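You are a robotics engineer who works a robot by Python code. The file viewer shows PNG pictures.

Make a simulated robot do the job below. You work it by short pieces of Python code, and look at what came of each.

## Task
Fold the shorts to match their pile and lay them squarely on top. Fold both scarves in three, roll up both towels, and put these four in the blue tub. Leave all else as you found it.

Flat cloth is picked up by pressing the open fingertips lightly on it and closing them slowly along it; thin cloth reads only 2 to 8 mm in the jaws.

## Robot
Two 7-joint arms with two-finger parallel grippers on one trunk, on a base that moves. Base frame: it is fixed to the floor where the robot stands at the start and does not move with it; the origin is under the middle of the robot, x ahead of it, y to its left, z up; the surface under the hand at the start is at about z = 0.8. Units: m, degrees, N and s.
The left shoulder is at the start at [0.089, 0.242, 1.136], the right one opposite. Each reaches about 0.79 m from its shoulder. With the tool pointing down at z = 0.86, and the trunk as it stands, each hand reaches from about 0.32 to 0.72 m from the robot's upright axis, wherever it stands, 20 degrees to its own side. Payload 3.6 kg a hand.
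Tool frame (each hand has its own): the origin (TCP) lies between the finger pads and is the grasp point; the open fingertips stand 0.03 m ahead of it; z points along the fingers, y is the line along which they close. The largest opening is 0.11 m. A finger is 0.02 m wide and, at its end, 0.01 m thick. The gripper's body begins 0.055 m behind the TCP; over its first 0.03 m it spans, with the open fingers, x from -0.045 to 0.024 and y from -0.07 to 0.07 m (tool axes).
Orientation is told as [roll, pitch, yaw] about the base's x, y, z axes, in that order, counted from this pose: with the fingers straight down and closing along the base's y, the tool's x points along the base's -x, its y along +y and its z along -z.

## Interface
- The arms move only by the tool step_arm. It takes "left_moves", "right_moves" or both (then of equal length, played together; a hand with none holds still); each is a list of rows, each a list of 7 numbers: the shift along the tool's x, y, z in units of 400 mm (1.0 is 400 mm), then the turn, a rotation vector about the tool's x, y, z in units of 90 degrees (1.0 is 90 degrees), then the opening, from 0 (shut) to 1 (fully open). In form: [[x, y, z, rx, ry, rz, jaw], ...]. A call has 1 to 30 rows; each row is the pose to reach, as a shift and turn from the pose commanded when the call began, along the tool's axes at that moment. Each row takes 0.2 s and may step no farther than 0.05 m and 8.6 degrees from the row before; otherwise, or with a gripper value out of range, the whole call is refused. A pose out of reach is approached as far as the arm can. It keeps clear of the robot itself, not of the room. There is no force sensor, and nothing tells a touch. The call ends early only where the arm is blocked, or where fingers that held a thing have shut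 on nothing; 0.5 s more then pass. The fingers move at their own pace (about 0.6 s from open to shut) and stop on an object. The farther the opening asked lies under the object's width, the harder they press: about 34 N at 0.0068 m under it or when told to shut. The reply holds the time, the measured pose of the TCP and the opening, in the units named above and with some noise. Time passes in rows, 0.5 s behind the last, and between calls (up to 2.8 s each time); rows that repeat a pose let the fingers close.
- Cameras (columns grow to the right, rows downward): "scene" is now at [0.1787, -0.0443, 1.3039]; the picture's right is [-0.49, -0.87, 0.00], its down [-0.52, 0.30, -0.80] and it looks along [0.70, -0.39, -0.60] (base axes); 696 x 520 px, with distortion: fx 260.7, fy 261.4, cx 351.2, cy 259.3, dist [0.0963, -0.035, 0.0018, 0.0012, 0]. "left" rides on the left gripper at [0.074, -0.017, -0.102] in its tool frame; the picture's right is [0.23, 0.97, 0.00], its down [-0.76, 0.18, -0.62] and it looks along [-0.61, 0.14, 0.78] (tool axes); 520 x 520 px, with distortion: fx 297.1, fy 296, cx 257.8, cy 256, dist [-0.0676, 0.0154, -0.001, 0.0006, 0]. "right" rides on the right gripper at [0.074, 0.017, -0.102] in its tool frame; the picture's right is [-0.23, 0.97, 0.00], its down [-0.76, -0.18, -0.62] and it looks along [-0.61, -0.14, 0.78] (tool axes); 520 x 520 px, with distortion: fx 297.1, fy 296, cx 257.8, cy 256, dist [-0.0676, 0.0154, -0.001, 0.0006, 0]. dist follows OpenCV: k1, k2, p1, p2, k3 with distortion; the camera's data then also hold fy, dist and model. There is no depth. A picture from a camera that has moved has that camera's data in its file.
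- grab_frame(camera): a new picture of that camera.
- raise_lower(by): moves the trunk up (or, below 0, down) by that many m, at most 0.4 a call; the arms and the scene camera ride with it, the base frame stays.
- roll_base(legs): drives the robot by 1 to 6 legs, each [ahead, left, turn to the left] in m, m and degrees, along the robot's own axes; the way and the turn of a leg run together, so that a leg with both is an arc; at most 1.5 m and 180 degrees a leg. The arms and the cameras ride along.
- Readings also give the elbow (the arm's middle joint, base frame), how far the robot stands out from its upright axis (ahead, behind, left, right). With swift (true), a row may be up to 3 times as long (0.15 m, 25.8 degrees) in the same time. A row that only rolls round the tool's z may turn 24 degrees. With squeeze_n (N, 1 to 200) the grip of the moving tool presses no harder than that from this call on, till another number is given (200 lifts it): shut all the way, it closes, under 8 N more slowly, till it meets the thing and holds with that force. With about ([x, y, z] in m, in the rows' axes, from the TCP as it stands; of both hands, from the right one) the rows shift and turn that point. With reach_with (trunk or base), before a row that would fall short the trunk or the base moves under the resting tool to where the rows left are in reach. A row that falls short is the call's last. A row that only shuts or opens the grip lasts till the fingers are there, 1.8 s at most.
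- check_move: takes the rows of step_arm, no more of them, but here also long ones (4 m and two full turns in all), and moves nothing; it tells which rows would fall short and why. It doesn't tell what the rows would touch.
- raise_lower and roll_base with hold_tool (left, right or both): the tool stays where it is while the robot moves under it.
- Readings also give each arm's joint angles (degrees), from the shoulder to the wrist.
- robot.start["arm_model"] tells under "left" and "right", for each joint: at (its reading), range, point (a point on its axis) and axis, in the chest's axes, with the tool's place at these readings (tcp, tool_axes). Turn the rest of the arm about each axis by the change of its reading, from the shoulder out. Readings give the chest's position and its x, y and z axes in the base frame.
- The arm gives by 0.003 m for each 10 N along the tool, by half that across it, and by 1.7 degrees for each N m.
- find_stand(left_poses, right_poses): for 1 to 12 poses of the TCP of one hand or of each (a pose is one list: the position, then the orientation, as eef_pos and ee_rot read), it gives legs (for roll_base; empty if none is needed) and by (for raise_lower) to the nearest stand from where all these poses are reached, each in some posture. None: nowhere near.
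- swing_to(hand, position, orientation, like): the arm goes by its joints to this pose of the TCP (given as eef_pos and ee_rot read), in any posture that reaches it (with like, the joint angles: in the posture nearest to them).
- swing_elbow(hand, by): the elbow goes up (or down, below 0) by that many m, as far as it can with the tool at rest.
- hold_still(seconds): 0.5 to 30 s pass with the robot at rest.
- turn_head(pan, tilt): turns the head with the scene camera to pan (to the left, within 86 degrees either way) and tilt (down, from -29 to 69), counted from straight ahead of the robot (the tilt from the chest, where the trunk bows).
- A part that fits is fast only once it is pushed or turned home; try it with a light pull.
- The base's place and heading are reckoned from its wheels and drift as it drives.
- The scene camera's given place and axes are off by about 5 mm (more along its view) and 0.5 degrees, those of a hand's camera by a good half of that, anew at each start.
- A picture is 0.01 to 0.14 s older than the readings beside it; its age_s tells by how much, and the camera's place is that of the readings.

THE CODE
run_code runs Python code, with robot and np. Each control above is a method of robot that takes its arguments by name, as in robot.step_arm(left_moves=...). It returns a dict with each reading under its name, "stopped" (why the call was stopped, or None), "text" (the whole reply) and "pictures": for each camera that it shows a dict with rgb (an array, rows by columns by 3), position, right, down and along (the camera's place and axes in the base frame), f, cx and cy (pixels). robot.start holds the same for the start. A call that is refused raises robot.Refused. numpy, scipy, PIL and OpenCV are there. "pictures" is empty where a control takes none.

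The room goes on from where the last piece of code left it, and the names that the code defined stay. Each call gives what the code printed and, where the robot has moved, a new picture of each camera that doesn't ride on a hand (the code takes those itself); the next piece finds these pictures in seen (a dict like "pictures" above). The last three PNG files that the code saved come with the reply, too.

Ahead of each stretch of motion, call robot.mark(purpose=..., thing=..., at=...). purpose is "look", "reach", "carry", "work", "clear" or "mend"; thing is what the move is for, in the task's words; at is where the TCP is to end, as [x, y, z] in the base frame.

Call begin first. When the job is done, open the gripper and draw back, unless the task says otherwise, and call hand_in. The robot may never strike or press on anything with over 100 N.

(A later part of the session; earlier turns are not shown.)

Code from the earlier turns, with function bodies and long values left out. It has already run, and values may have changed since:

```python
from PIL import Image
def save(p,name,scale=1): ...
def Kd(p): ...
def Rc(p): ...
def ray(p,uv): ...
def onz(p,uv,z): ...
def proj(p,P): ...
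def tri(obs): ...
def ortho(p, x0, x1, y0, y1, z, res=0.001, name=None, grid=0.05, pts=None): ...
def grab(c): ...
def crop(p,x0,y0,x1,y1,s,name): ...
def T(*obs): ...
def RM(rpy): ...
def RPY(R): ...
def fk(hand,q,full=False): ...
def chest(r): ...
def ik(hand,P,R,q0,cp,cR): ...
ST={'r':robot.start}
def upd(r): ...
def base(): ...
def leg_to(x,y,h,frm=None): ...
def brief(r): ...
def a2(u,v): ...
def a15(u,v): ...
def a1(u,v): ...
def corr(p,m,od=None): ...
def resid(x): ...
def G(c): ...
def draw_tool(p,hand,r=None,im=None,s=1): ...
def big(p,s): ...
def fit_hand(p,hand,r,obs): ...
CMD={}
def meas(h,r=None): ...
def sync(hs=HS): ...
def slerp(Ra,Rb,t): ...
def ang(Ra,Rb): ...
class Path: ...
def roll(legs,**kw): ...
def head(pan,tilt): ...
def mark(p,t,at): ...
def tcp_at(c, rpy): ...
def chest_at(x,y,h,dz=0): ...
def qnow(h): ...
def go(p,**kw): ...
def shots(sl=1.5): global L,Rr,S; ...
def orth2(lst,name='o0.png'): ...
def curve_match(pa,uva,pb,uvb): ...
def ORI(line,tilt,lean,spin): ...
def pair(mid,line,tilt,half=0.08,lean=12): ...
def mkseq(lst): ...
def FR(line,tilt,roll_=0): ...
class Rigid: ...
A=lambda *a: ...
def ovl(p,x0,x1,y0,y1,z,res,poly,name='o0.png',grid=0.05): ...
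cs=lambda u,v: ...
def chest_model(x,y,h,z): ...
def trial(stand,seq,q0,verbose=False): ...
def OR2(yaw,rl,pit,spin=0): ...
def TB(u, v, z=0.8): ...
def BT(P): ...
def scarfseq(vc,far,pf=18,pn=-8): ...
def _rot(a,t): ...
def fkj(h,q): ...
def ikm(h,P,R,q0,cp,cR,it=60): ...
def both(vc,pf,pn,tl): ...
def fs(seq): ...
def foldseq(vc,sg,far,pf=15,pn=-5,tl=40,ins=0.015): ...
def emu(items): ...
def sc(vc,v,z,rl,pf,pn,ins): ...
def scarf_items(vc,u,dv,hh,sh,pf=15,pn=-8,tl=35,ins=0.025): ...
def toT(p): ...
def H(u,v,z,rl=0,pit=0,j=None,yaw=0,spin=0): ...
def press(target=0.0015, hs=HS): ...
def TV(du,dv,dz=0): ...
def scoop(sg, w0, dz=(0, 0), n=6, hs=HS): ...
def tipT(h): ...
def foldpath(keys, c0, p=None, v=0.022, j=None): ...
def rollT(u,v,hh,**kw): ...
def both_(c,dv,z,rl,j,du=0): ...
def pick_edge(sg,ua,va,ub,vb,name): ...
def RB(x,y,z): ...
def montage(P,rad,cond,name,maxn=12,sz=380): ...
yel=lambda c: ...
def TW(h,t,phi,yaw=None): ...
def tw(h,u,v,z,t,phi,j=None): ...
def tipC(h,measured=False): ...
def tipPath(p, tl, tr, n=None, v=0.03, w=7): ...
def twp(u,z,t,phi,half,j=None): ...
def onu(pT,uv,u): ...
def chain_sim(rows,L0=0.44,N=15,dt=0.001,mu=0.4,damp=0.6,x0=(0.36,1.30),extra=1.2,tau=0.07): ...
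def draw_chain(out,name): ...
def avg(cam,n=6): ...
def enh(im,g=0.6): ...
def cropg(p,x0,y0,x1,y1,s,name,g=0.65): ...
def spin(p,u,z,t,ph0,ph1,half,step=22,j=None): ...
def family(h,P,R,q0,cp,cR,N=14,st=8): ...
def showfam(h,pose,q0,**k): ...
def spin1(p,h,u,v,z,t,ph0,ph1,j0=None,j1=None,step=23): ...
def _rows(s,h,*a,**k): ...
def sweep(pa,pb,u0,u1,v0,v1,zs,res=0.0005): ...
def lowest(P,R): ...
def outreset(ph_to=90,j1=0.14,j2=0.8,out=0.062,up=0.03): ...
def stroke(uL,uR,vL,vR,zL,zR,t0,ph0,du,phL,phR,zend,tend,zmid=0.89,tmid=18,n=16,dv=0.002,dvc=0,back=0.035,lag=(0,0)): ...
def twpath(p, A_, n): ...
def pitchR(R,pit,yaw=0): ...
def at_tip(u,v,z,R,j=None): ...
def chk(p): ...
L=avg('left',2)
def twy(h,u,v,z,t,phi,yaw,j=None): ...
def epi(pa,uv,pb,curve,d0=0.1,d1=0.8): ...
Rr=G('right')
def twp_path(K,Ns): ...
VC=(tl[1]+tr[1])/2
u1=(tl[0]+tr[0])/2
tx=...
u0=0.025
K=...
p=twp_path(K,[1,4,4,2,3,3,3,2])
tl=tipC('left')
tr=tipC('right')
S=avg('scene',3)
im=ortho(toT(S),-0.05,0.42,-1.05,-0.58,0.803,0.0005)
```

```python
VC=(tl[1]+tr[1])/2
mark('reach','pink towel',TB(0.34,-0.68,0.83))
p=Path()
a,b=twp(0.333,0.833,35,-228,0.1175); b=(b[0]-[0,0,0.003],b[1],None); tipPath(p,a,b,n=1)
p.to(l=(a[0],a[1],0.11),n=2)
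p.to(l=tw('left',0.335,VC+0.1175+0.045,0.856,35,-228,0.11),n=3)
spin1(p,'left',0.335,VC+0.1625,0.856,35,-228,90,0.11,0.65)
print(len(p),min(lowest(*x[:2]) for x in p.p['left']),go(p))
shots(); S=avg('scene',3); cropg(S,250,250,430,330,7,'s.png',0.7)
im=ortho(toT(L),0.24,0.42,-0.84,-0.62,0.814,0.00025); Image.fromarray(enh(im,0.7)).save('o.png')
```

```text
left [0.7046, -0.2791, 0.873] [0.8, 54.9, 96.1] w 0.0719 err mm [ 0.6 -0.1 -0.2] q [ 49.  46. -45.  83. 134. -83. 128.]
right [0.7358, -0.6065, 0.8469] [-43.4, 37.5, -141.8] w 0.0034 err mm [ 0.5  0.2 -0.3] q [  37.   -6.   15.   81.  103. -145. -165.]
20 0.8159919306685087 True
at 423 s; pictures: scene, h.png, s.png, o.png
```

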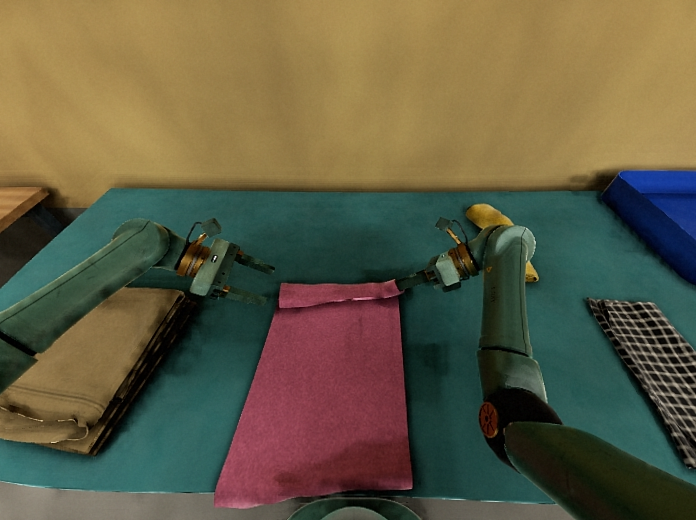

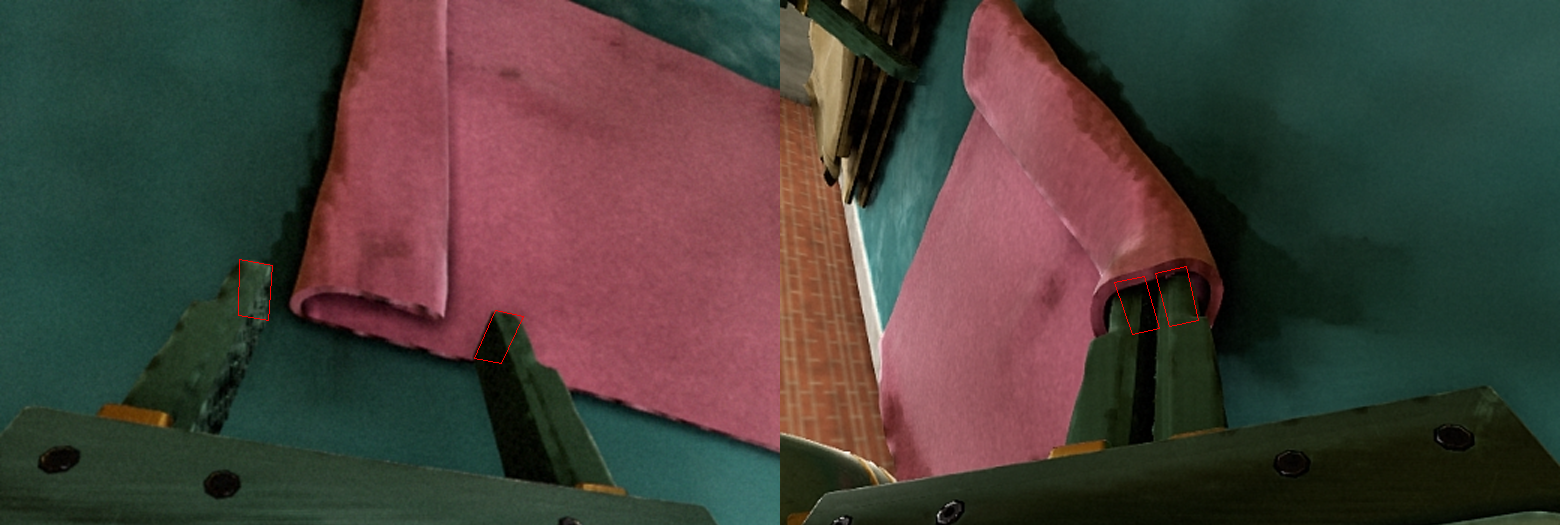

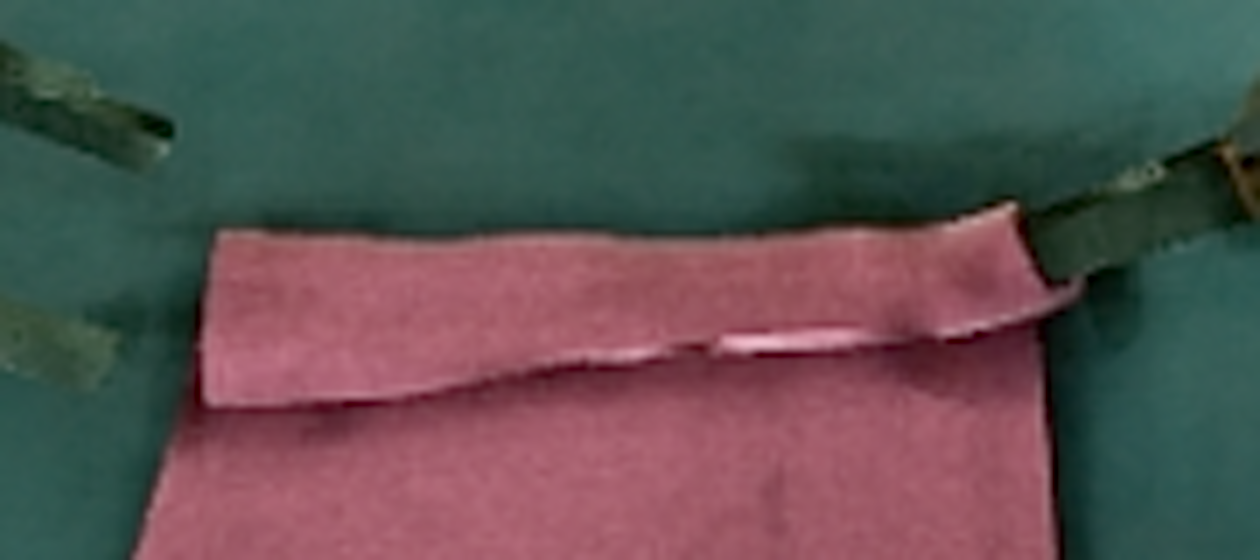

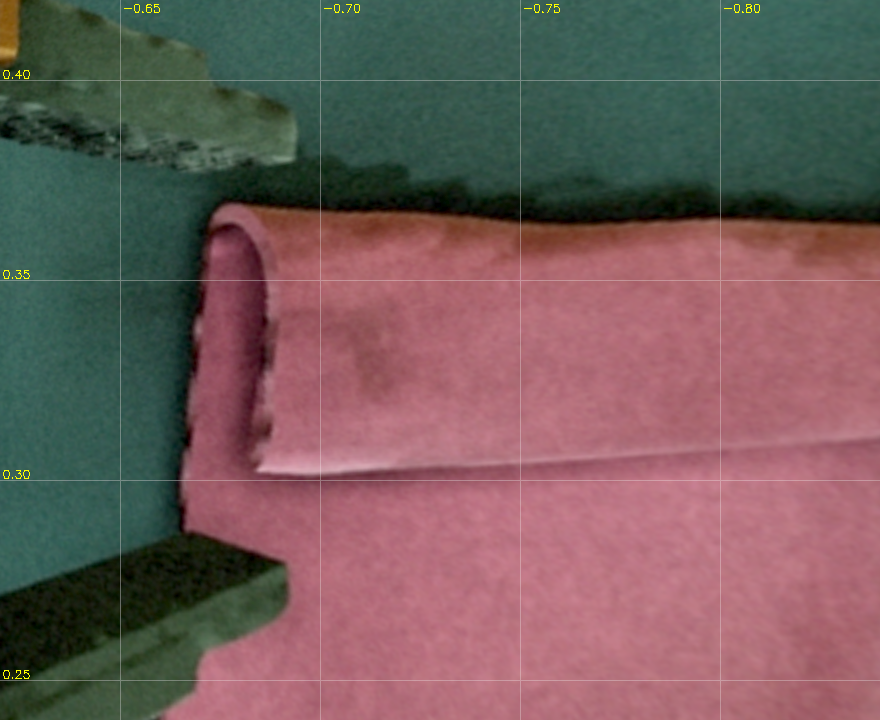

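```python
p=Path()
tipPath(p,tw('left',0.340,-0.692,0.836,28,90,0.83),None,v=0.025)
tipPath(p,tw('left',0.340,-0.706,0.8203,25,90,0.83),None,n=2)
tipPath(p,tw('left',0.372,-0.707,0.8203,25,90,0.1),None,n=6)
tipPath(p,tw('left',0.372,-0.707,0.8203,25,90,0.0),None,n=1)
ok=go(p)
shots(); S=avg('scene',2); cropg(S,250,250,430,330,7,'s.png',0.7)
```

```text
left [0.7465, -0.3198, 0.8323] [-0.2, 65.1, 95.3] w 0.0081 err mm [ 0.7  0.  -0.7] q [ 50.  32. -43.  62. 139. -86. 115.]
at 426 s; pictures: scene, h.png, s.png
```

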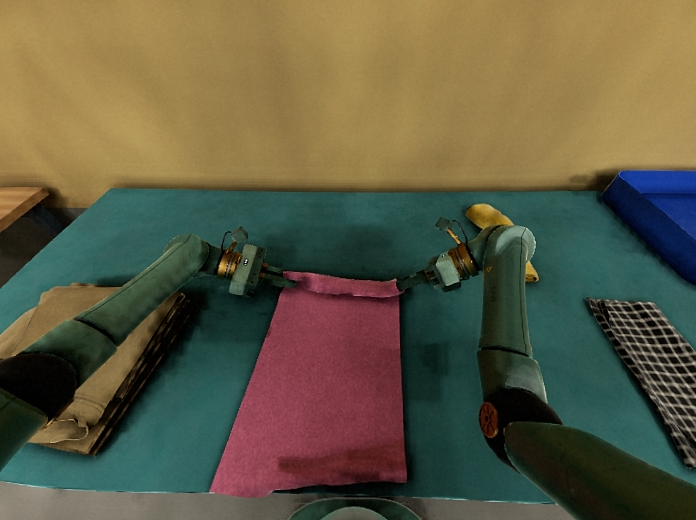

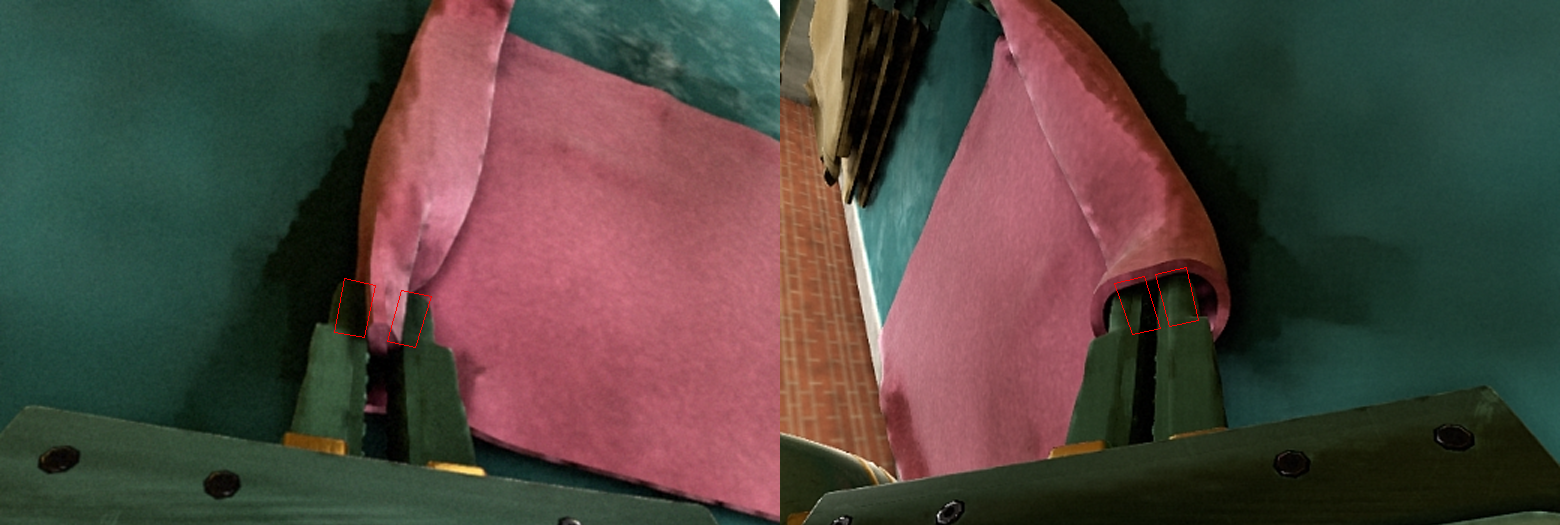

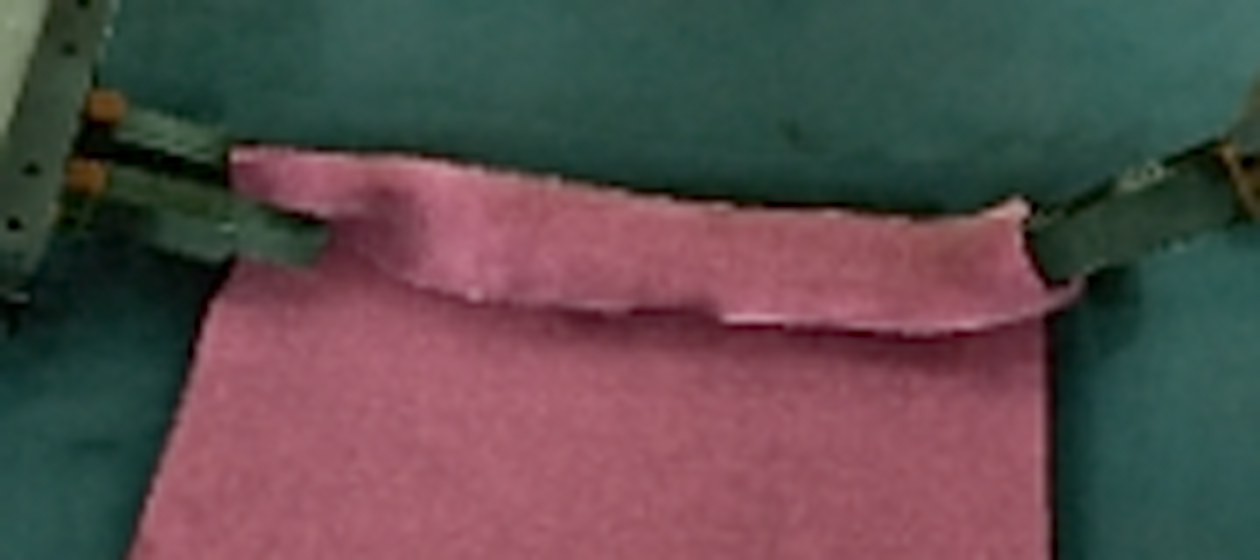

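```python
mark('reach','pink towel',TB(0.34,-0.95,0.83))
P0,R0_,_=CMD['right']; tr=tipC('right')
p=Path().to(r=(P0+TV(0.004,0,0),R0_,0.1),n=2)
p.to(r=tw('right',0.338,tr[1]-0.045,0.853,35,-228,0.1),n=3)
spin1(p,'right',0.338,tr[1]-0.045,0.853,35,-228,90,0.1,0.7)
print(len(p),min(lowest(*x[:2]) for x in p.p['right']),go(p))
shots(); S=avg('scene',3); cropg(S,250,250,430,330,7,'s.png',0.7)
im=ortho(toT(Rr),0.24,0.42,-1.0,-0.78,0.81,0.00025); Image.fromarray(enh(im,0.7)).save('o.png')
```

```text
right [0.747, -0.6506, 0.8699] [-0.1, 54.8, -85.0] w 0.0774 err mm [-0.2  0.1 -0.3] q [ 48.  37. -39.  80. 127. -89. 133.]
19 0.8129919306685087 True
at 431 s; pictures: scene, h.png, s.png, o.png
```

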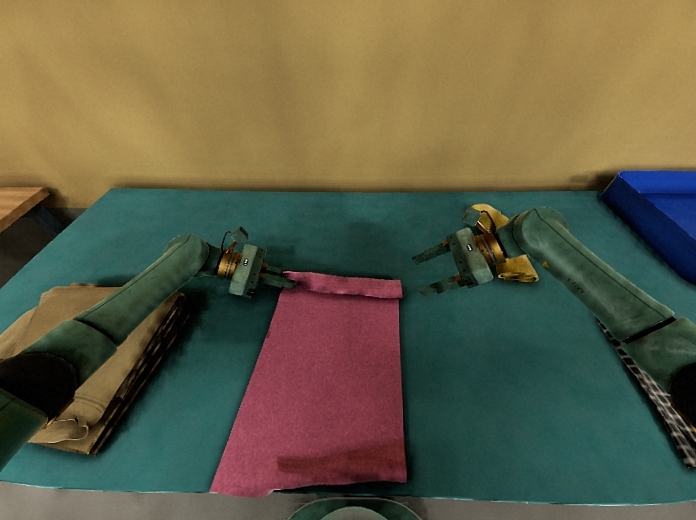

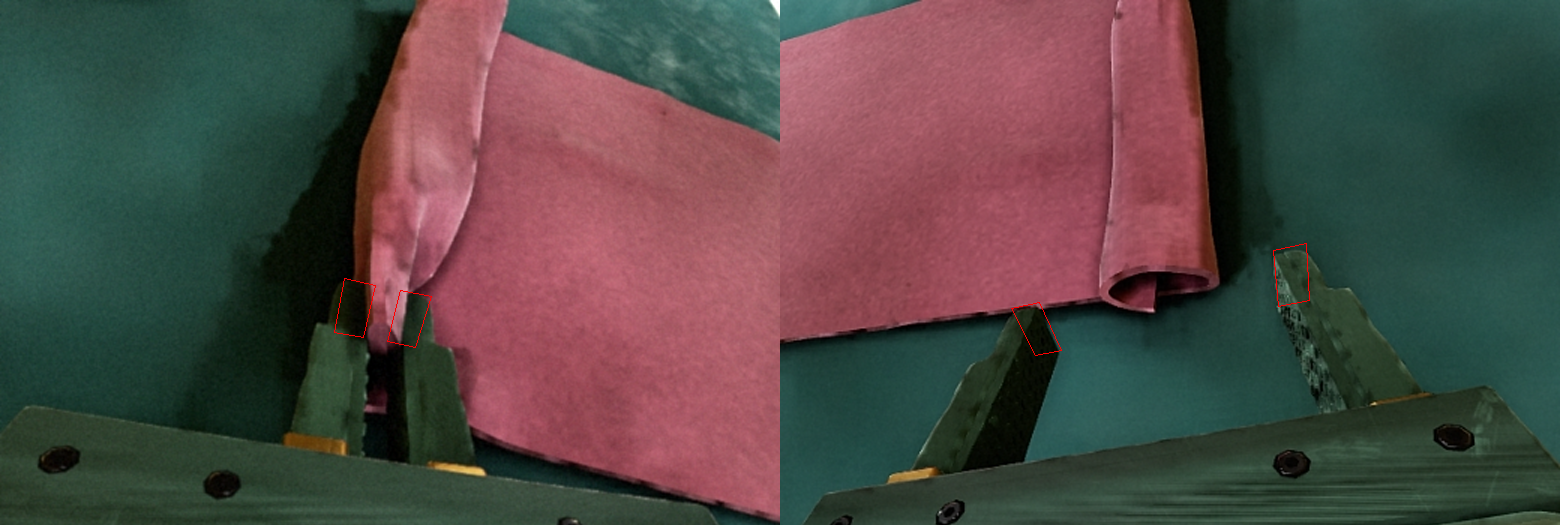

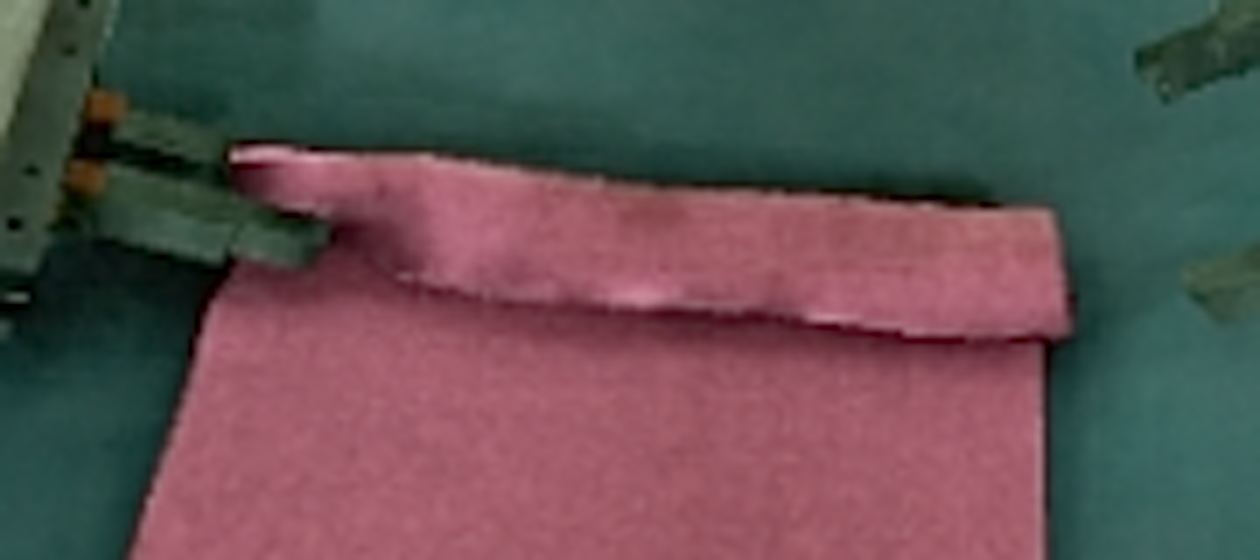

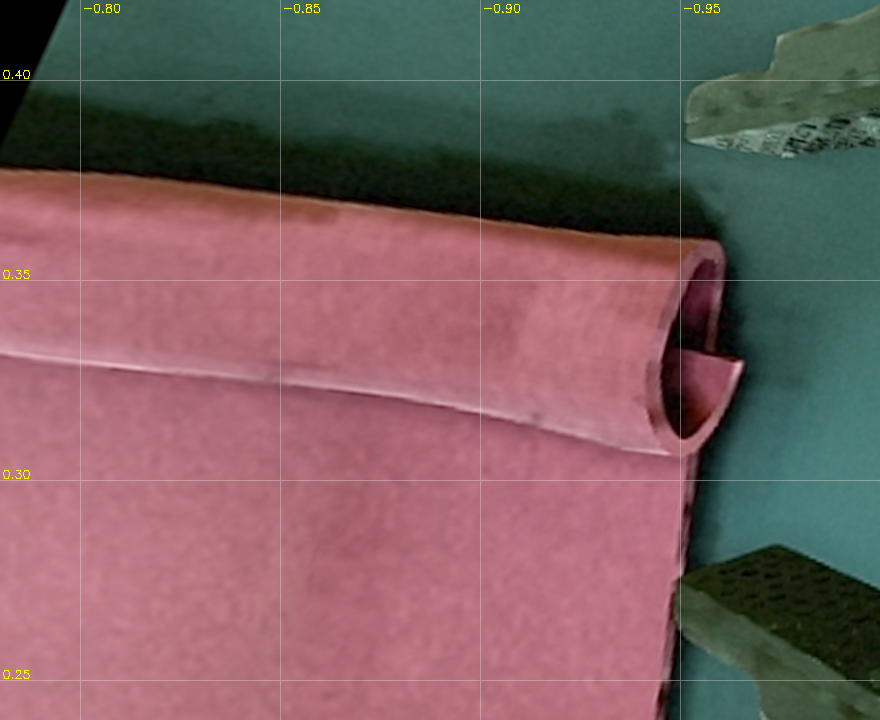

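```python
YW=-4
p=Path()
tipPath(p,None,tw('right',0.337,-0.94,0.83,28,90,0.7),v=0.025)
tipPath(p,None,tw('right',0.337,-0.926,0.8143,25,90,0.7),n=2)
tipPath(p,None,tw('right',0.353,-0.927,0.8143,25,90,0.1),n=5)
tipPath(p,None,tw('right',0.353,-0.927,0.8143,25,90,0.0),n=1)
ok=go(p)
for phL,phR in ((-222,-234),(-218,-230),(-214,-225)):
    p,low=stroke(0.372,0.353,-0.707,-0.927,0.8203,0.8143,25,90,-0.075,phL,phR,0.834,32,n=16,zmid=0.888,dvc=0.008,dv=0.0015)
    tx=chk(p); print(phL,phR,low.min(0),tx[:200])
    if 'every row' in tx: break
mark('work','pink towel',TB(0.29,-0.81,0.85))
if ok and 'every row' in tx and ST['r']['right_width']>0.004: print(p.run(swift=True))
shots(); S=avg('scene',3); cropg(S,210,260,450,500,4,'s.png',0.7)
```

```text
right [0.7552, -0.5951, 0.8272] [-0.6, 65.2, -88.1] w 0.0074 err mm [ 0.5 -0.3  0.2] q [ 44.  26. -36.  69. 127. -82. 121.]
-222 -234 [0.813 0.812] every row is in reach
left [0.673, -0.3199, 0.8519] [50.1, 34.4, 156.9] w 0.0072 err mm [ 1.3  0.4 -2. ] q [  30.    5.   10.   89.  121. -144. -154.]
right [0.6792, -0.5948, 0.8485] [-43.2, 43.2, -141.7] w 0.005 err mm [-0.2  0.1 -0.4] q [  24.   -6.   11.   98.  107. -141. -166.]
True
at 438 s; pictures: scene, h.png, s.png
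```

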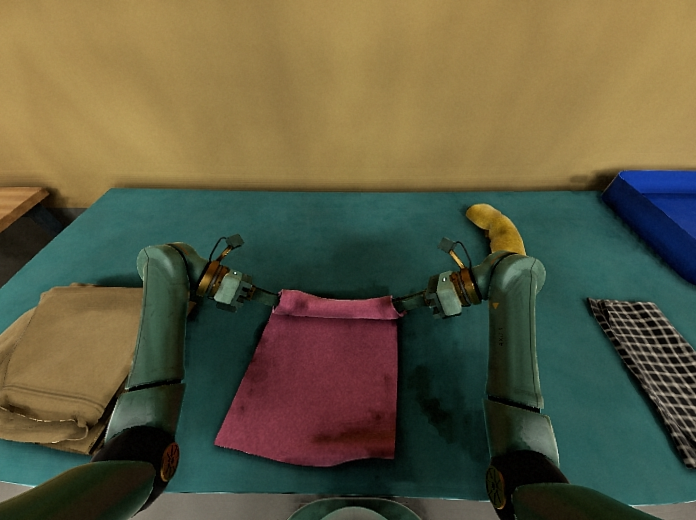

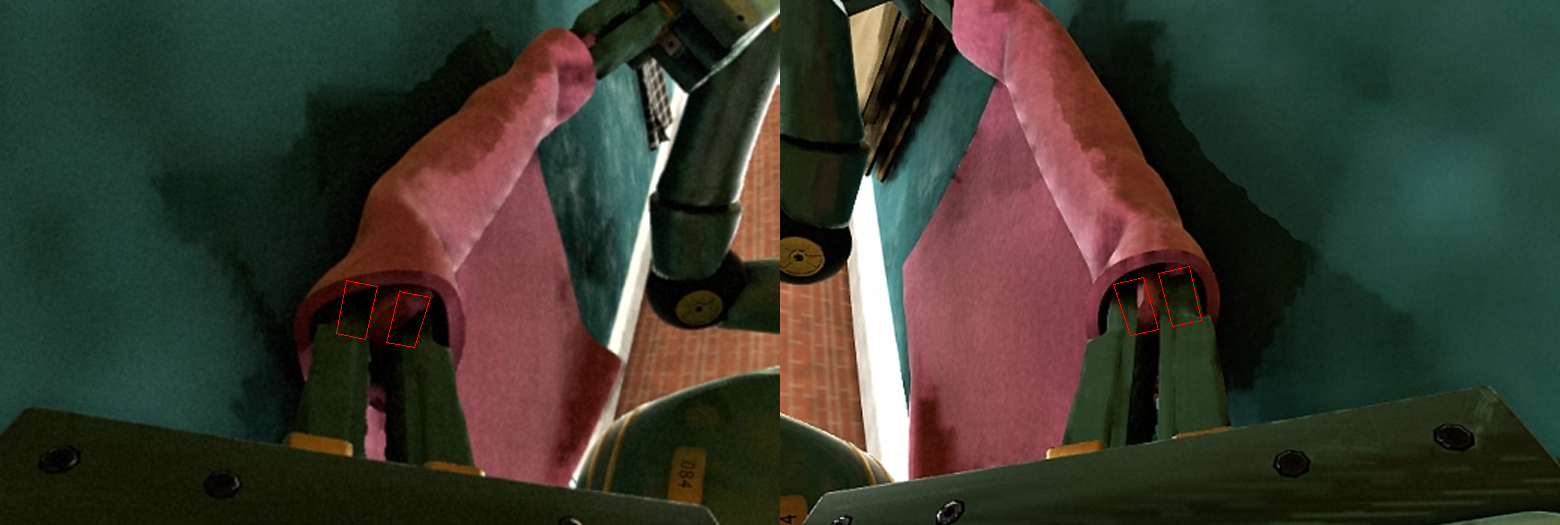

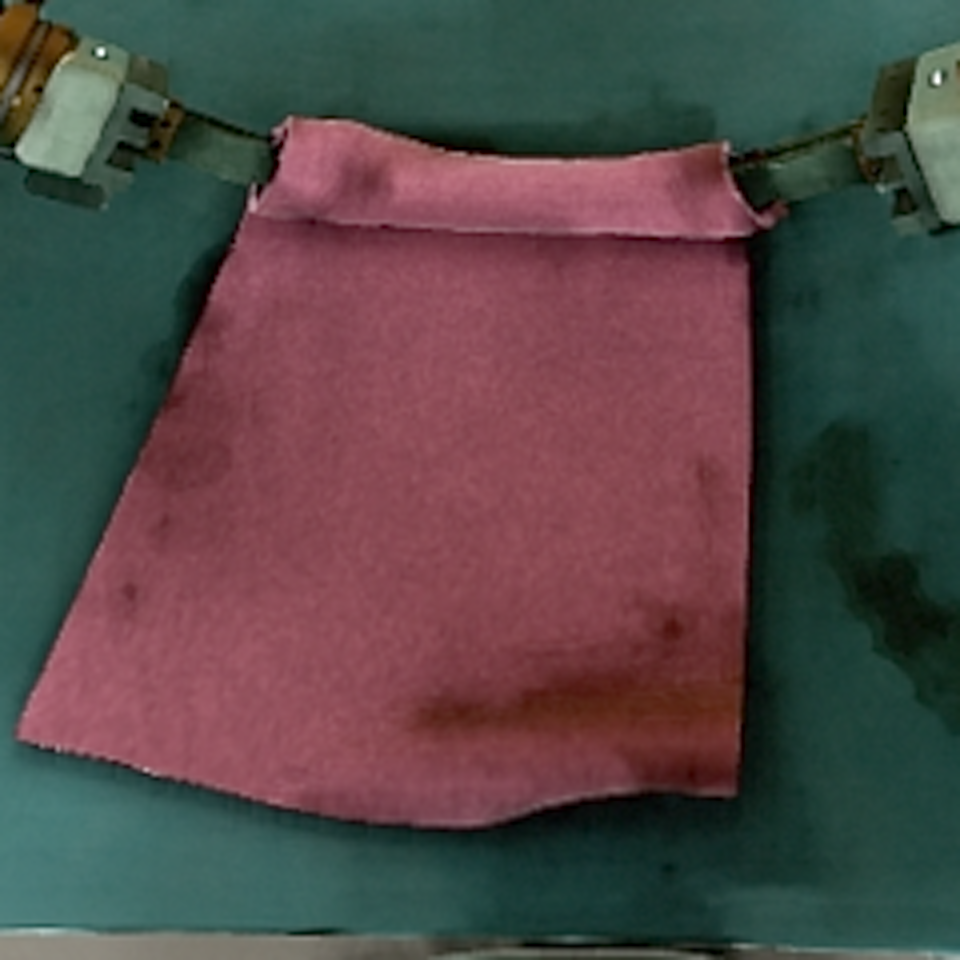

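```python
im=ortho(toT(S),0.0,0.38,-1.02,-0.56,0.803,0.0005); Image.fromarray(enh(im,0.7)).save('o0.png')
tl=tipC('left'); tr=tipC('right'); print(tl,tr)
mark('reach','pink towel',TB(0.3,-0.68,0.83))
c=CMD['left']
p=Path().to(l=(c[0]-[0,0,0.002],c[1],0.14),n=2)
p.to(l=(c[0]+TV(0.003,0.04,0.010),c[1],0.14),n=3)
tipPath(p,tw('left',tl[0]+0.005,tl[1]+0.062,0.862,34,-222,0.14),None,n=1)
spin1(p,'left',tl[0]+0.005,tl[1]+0.062,0.862,34,-222,90,0.14,0.72,step=23.5)
print(len(p),min(lowest(*x[:2]) for x in p.p['left']),go(p))
shots(); 
im=ortho(toT(L),0.2,0.38,-0.82,-0.60,0.816,0.00025); Image.fromarray(enh(im,0.7)).save('o.png')
```

```text
[ 0.297  -0.6975  0.838 ] [ 0.278  -0.9205  0.833 ]
left [0.6706, -0.2585, 0.8776] [0.5, 56.0, 93.0] w 0.0792 err mm [ 0.7  0.2 -1.2] q [ 52.  56. -55.  88. 144. -78. 120.]
20 0.811392086494682 True
at 442 s; pictures: scene, o0.png, h.png, o.png
```

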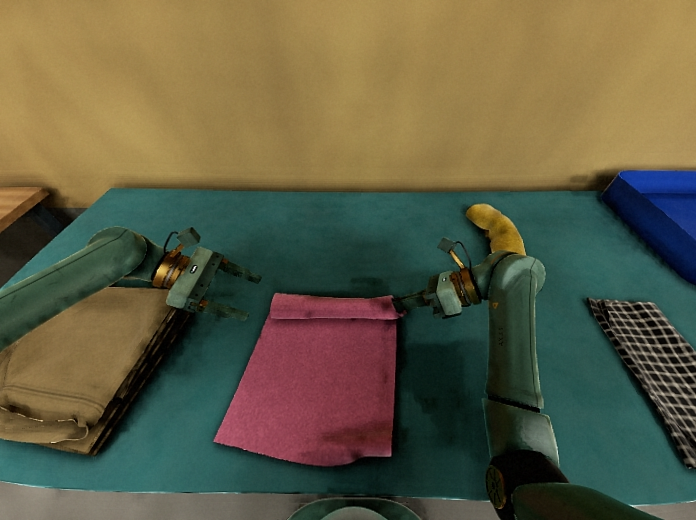

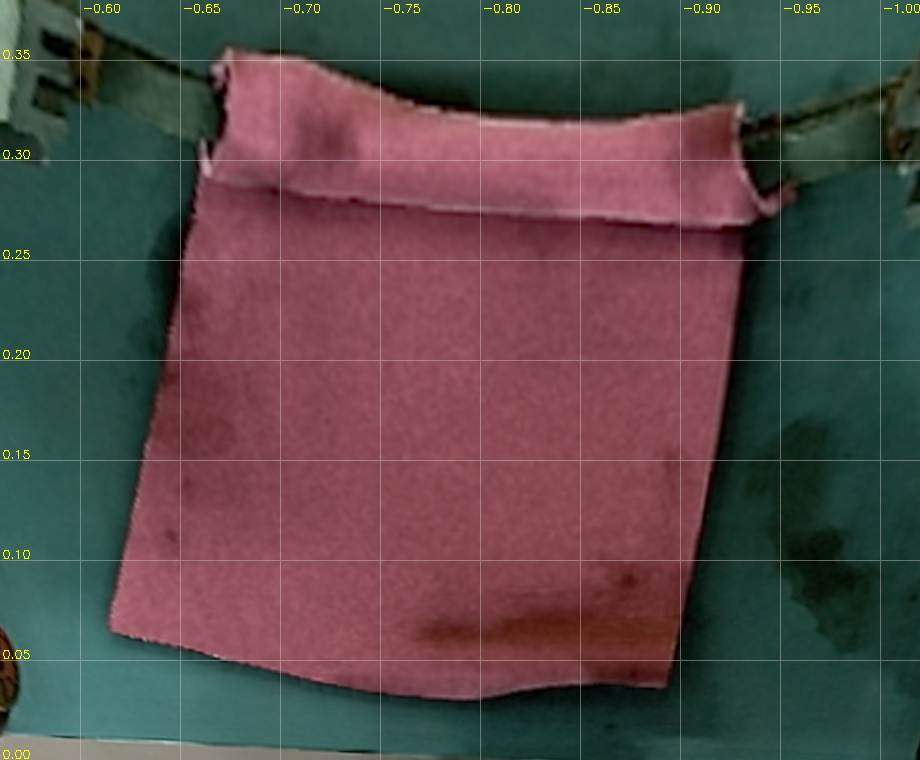

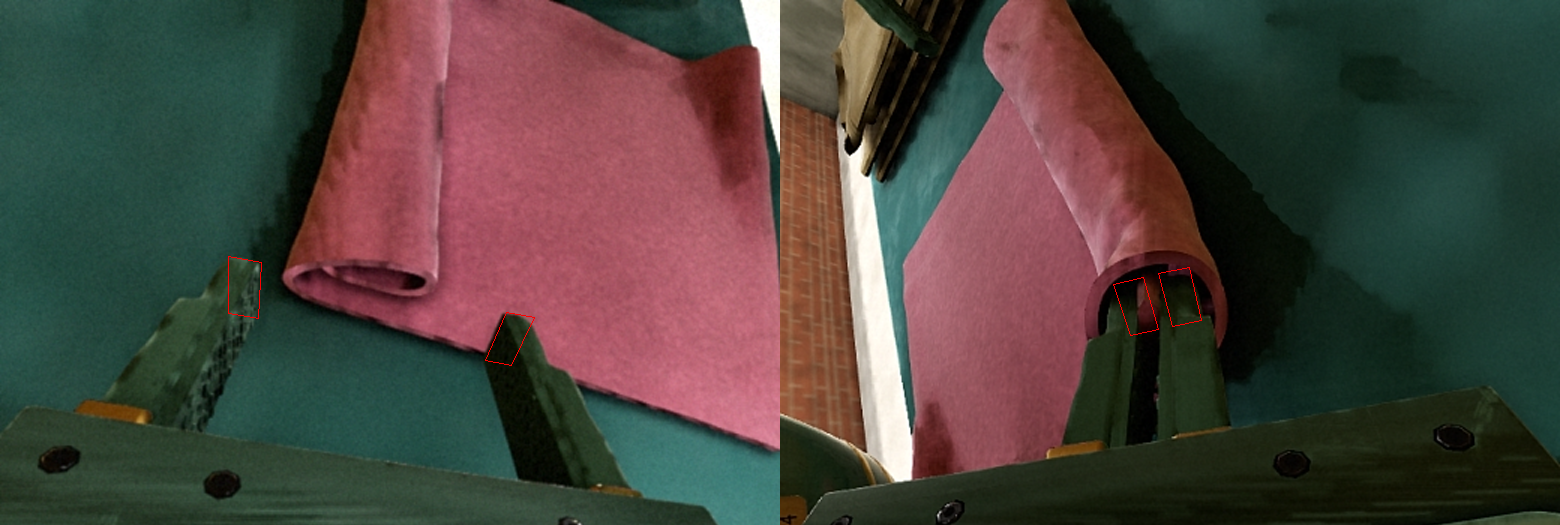

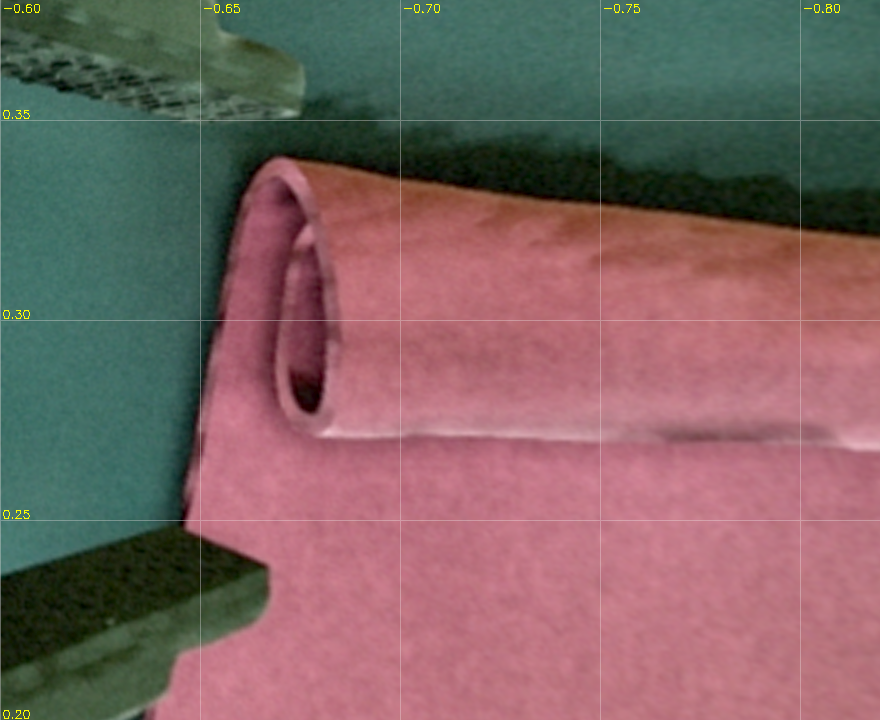

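```python
YW=-8
p=Path()
tipPath(p,tw('left',0.308,-0.682,0.84,28,90,0.85),None,v=0.025)
tipPath(p,tw('left',0.308,-0.696,0.8205,25,90,0.85),None,n=2)
tipPath(p,tw('left',0.339,-0.699,0.8205,25,90,0.13),None,n=6)
tipPath(p,tw('left',0.339,-0.699,0.8205,25,90,0.0),None,n=1)
ok=go(p)
if ok and ST['r']['left_width']>0.005:
    mark('reach','pink towel',TB(0.29,-0.94,0.83))
    c=CMD['right']; tr=tipC('right')
    p=Path().to(r=(c[0]+TV(0.008,0,-0.001),c[1],0.125),n=2)
    p.to(r=(c[0]+TV(0.008,-0.035,0.010),c[1],0.125),n=3)
    tipPath(p,None,tw('right',tr[0]+0.004,tr[1]-0.055,0.856,34,-232,0.125),n=1)
    spin1(p,'right',tr[0]+0.004,tr[1]-0.055,0.856,34,-232,90,0.125,0.72,step=23.5)
    print(len(p),min(lowest(*x[:2]) for x in p.p['right']),go(p))
shots(); S=avg('scene',2)
im=ortho(toT(S),0.0,0.38,-1.02,-0.56,0.803,0.0005); Image.fromarray(enh(im,0.7)).save('o0.png')
im=ortho(toT(Rr),0.2,0.38,-1.0,-0.78,0.812,0.00025); Image.fromarray(enh(im,0.7)).save('o.png')
```

```text
left [0.7169, -0.3154, 0.8325] [0.6, 65.2, 88.6] w 0.0136 err mm [ 1.4  0.  -0.7] q [ 54.  37. -55.  64. 150. -88. 110.]
right [0.6873, -0.6484, 0.8724] [-0.2, 56.0, -91.9] w 0.0789 err mm [-0.3  0.1 -0.4] q [ 30.  40. -26. 102. 116. -82. 144.]
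20 0.8112763864862363 True
at 450 s; pictures: scene, h.png, o0.png, o.png
```

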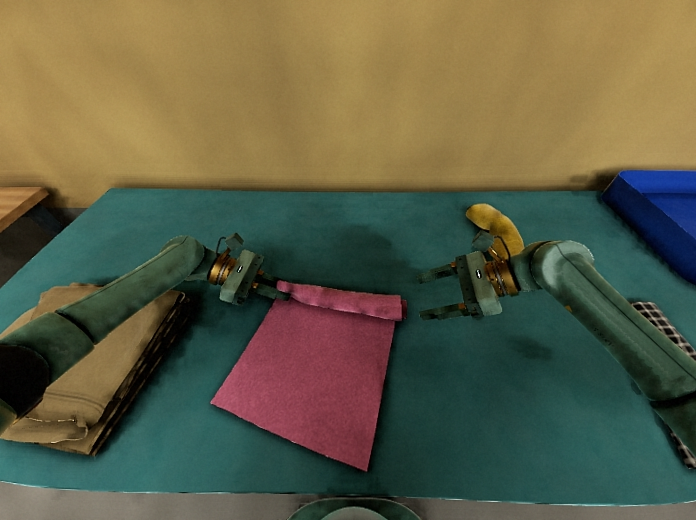

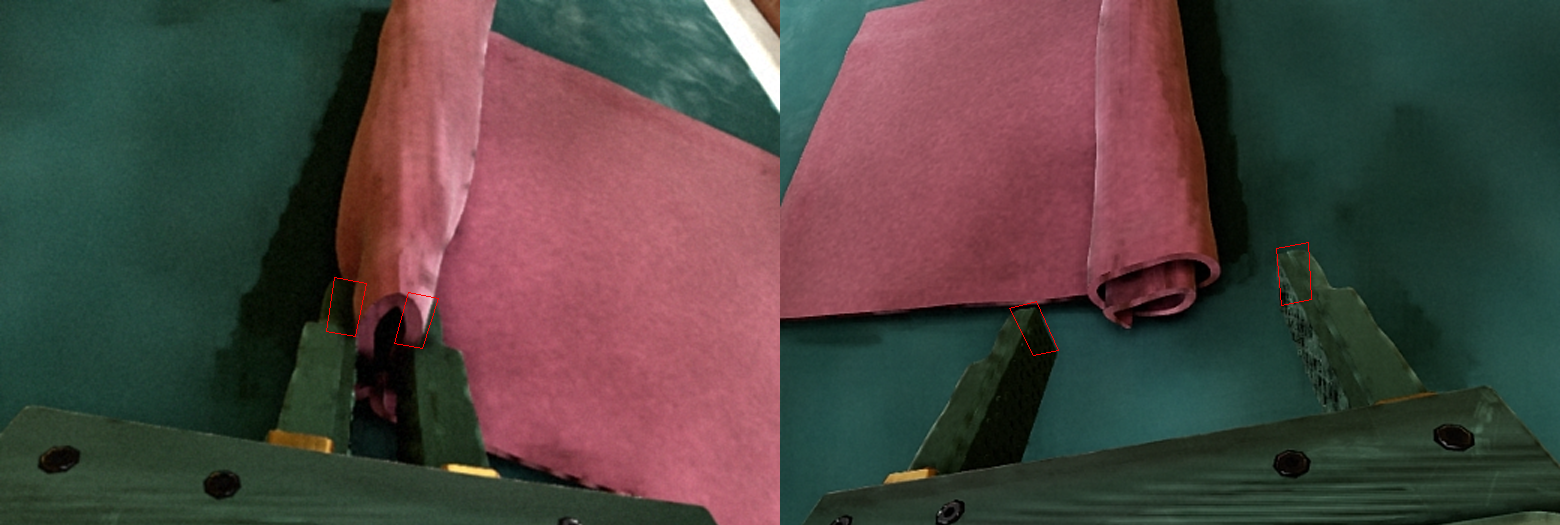

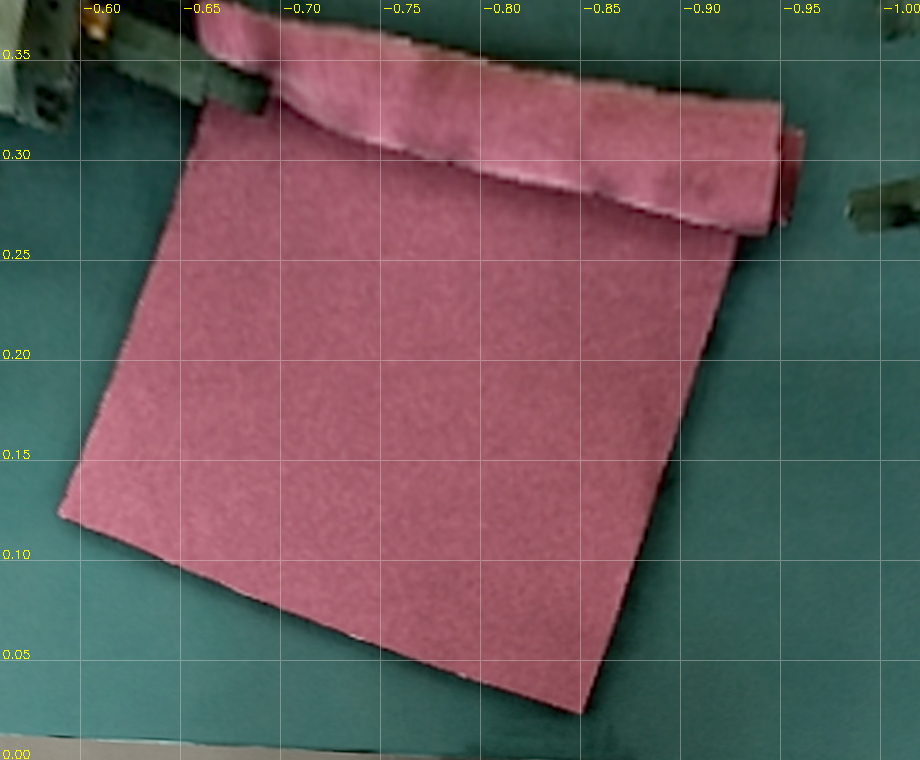

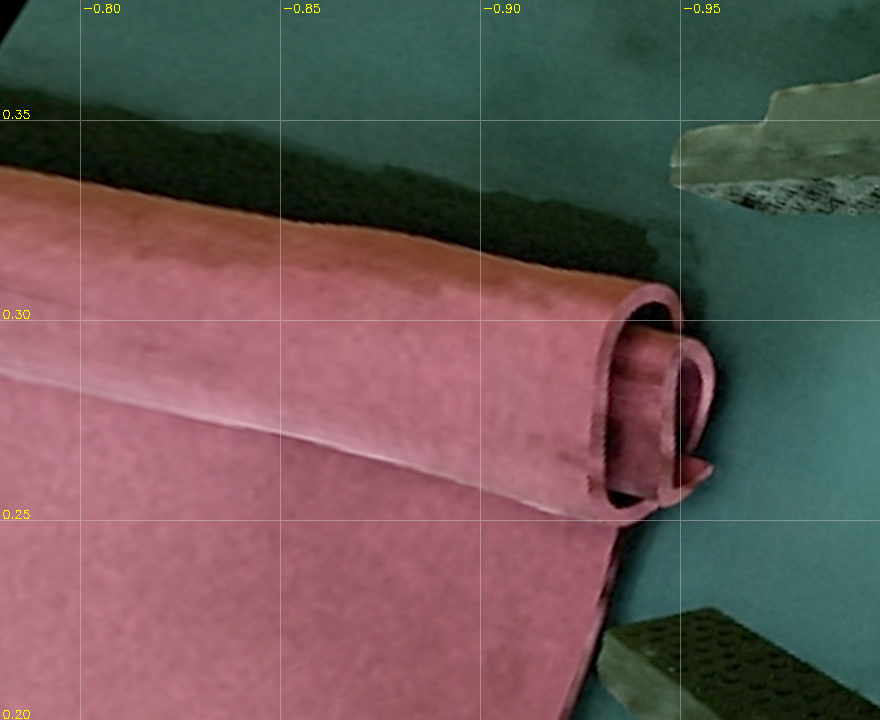

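```python
def stroke2(a,b,zmid=0.888,tmid=18,n=16,dv=0.0015,back=0.035,lag=(0,0)):
    # a,b: {hand:(u,v,z,t,phi,yaw)} start and end
    p=Path(); low=[]
    for i in range(1,n+1):
        s=i/n; up=np.sin(min(1,i/3.5)*np.pi/2); dn=np.sin(min(1,(n-i)/3.5)*np.pi/2); ss=(i-0.5)/(n-0.5); d={}
        for h,sg,lg in (('left',1,lag[0]),('right',-1,lag[1])):
            A_,B_=a[h],b[h]
            u=np.interp(i,[0,n-4,n-3,n],[A_[0],B_[0]-back,B_[0]-back,B_[0]]); k=min(1,i/(n-4))
            v=A_[1]+(B_[1]-A_[1])*k+sg*dv*up
            z=A_[2]+(zmid-A_[2])*up if s<0.5 else B_[2]+(zmid-B_[2])*dn
            t=A_[3]+(tmid-A_[3])*min(1,max(0,i-1)/3) if s<0.5 else B_[3]+(tmid-B_[3])*min(1,(n-i)/4)
            d[h[0]]=twy(h,u,v,z,t,A_[4]+(B_[4]-A_[4])*max(0,(ss-lg)/(1-lg)),A_[5]+(B_[5]-A_[5])*k); low.append(lowest(*d[h[0]][:2]))
        p.to(**d,n=1)
    return p,np.round(low,3).reshape(-1,2)
YW=-11
p=Path()
tipPath(p,None,tw('right',0.283,-0.925,0.835,28,90,0.75),v=0.025)
tipPath(p,None,tw('right',0.286,-0.908,0.8145,25,90,0.75),n=2)
tipPath(p,None,tw('right',0.302,-0.911,0.8145,25,90,0.13),n=5)
tipPath(p,None,tw('right',0.302,-0.911,0.8145,25,90,0.0),n=1)
ok=go(p)
S=avg('scene',2)
im=ortho(toT(S),0.0,0.40,-1.02,-0.56,0.803,0.0005); Image.fromarray(enh(im,0.7)).save('o0.png')
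```

```text
right [0.6988, -0.5843, 0.827] [-0.5, 65.1, -95.1] w 0.0109 err mm [-0.1  0.2 -0.2] q [ 27.  27. -26.  91. 111. -74. 132.]
at 454 s; pictures: scene, o0.png
```

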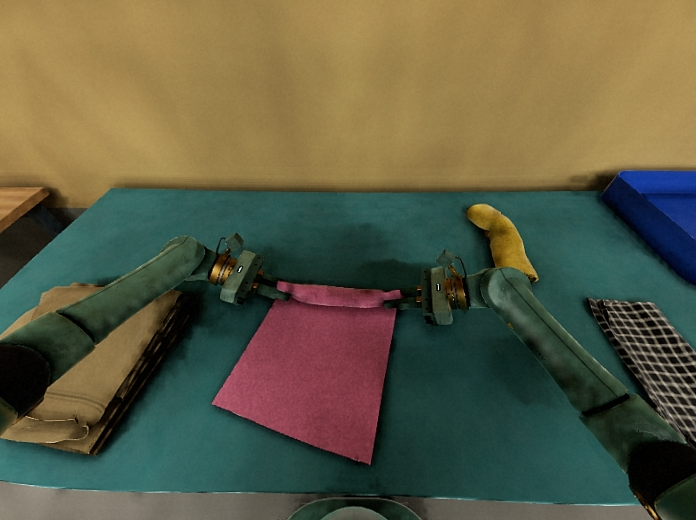

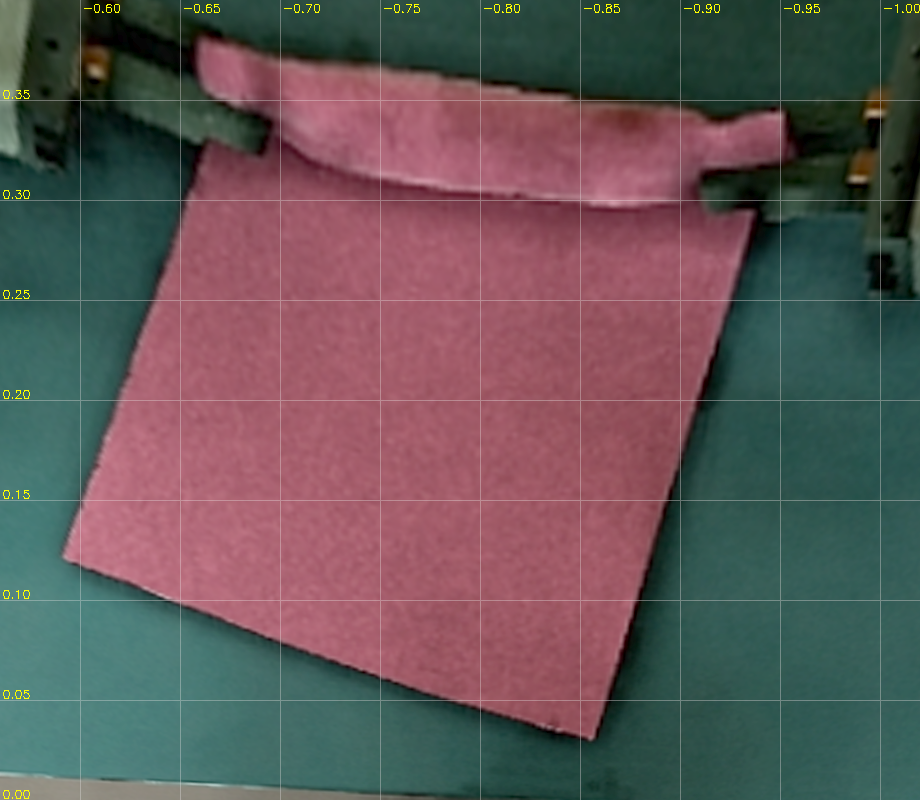

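```python
a={'left':(0.339,-0.699,0.8205,25,90,-8),'right':(0.302,-0.911,0.8145,25,90,-11)}
for phR in (-240,-235,-230):
    b={'left':(0.255,-0.6965,0.839,35,-150,-4),'right':(0.24,-0.911,0.832,32,phR,-4)}
    p,low=stroke2(a,b,lag=(0.26,0)); tx=chk(p); print(phR,low.min(0),tx[:200])
    if 'every row' in tx: break
mark('work','pink towel',TB(0.25,-0.80,0.85))
if 'every row' in tx: print(p.run(swift=True))
YW=-4
shots(); S=avg('scene',2)
im=ortho(toT(S),0.0,0.38,-1.02,-0.56,0.803,0.0005); Image.fromarray(enh(im,0.7)).save('o0.png')
```

```text
-240 [0.818 0.814] every row is in reach
left [0.6294, -0.3243, 0.855] [51.2, -24.6, -159.4] w 0.0116 err mm [-0.3 -1.  -1.2] q [  22.   20.   -3.  101.  120. -122.  -87.]
right [0.6402, -0.5901, 0.8473] [-39.1, 47.1, -135.4] w 0.0101 err mm [-0.5  1.  -0.6] q [  18.   -9.   11.  106.  110. -145. -168.]
True
at 457 s; pictures: scene, h.png, o0.png
```

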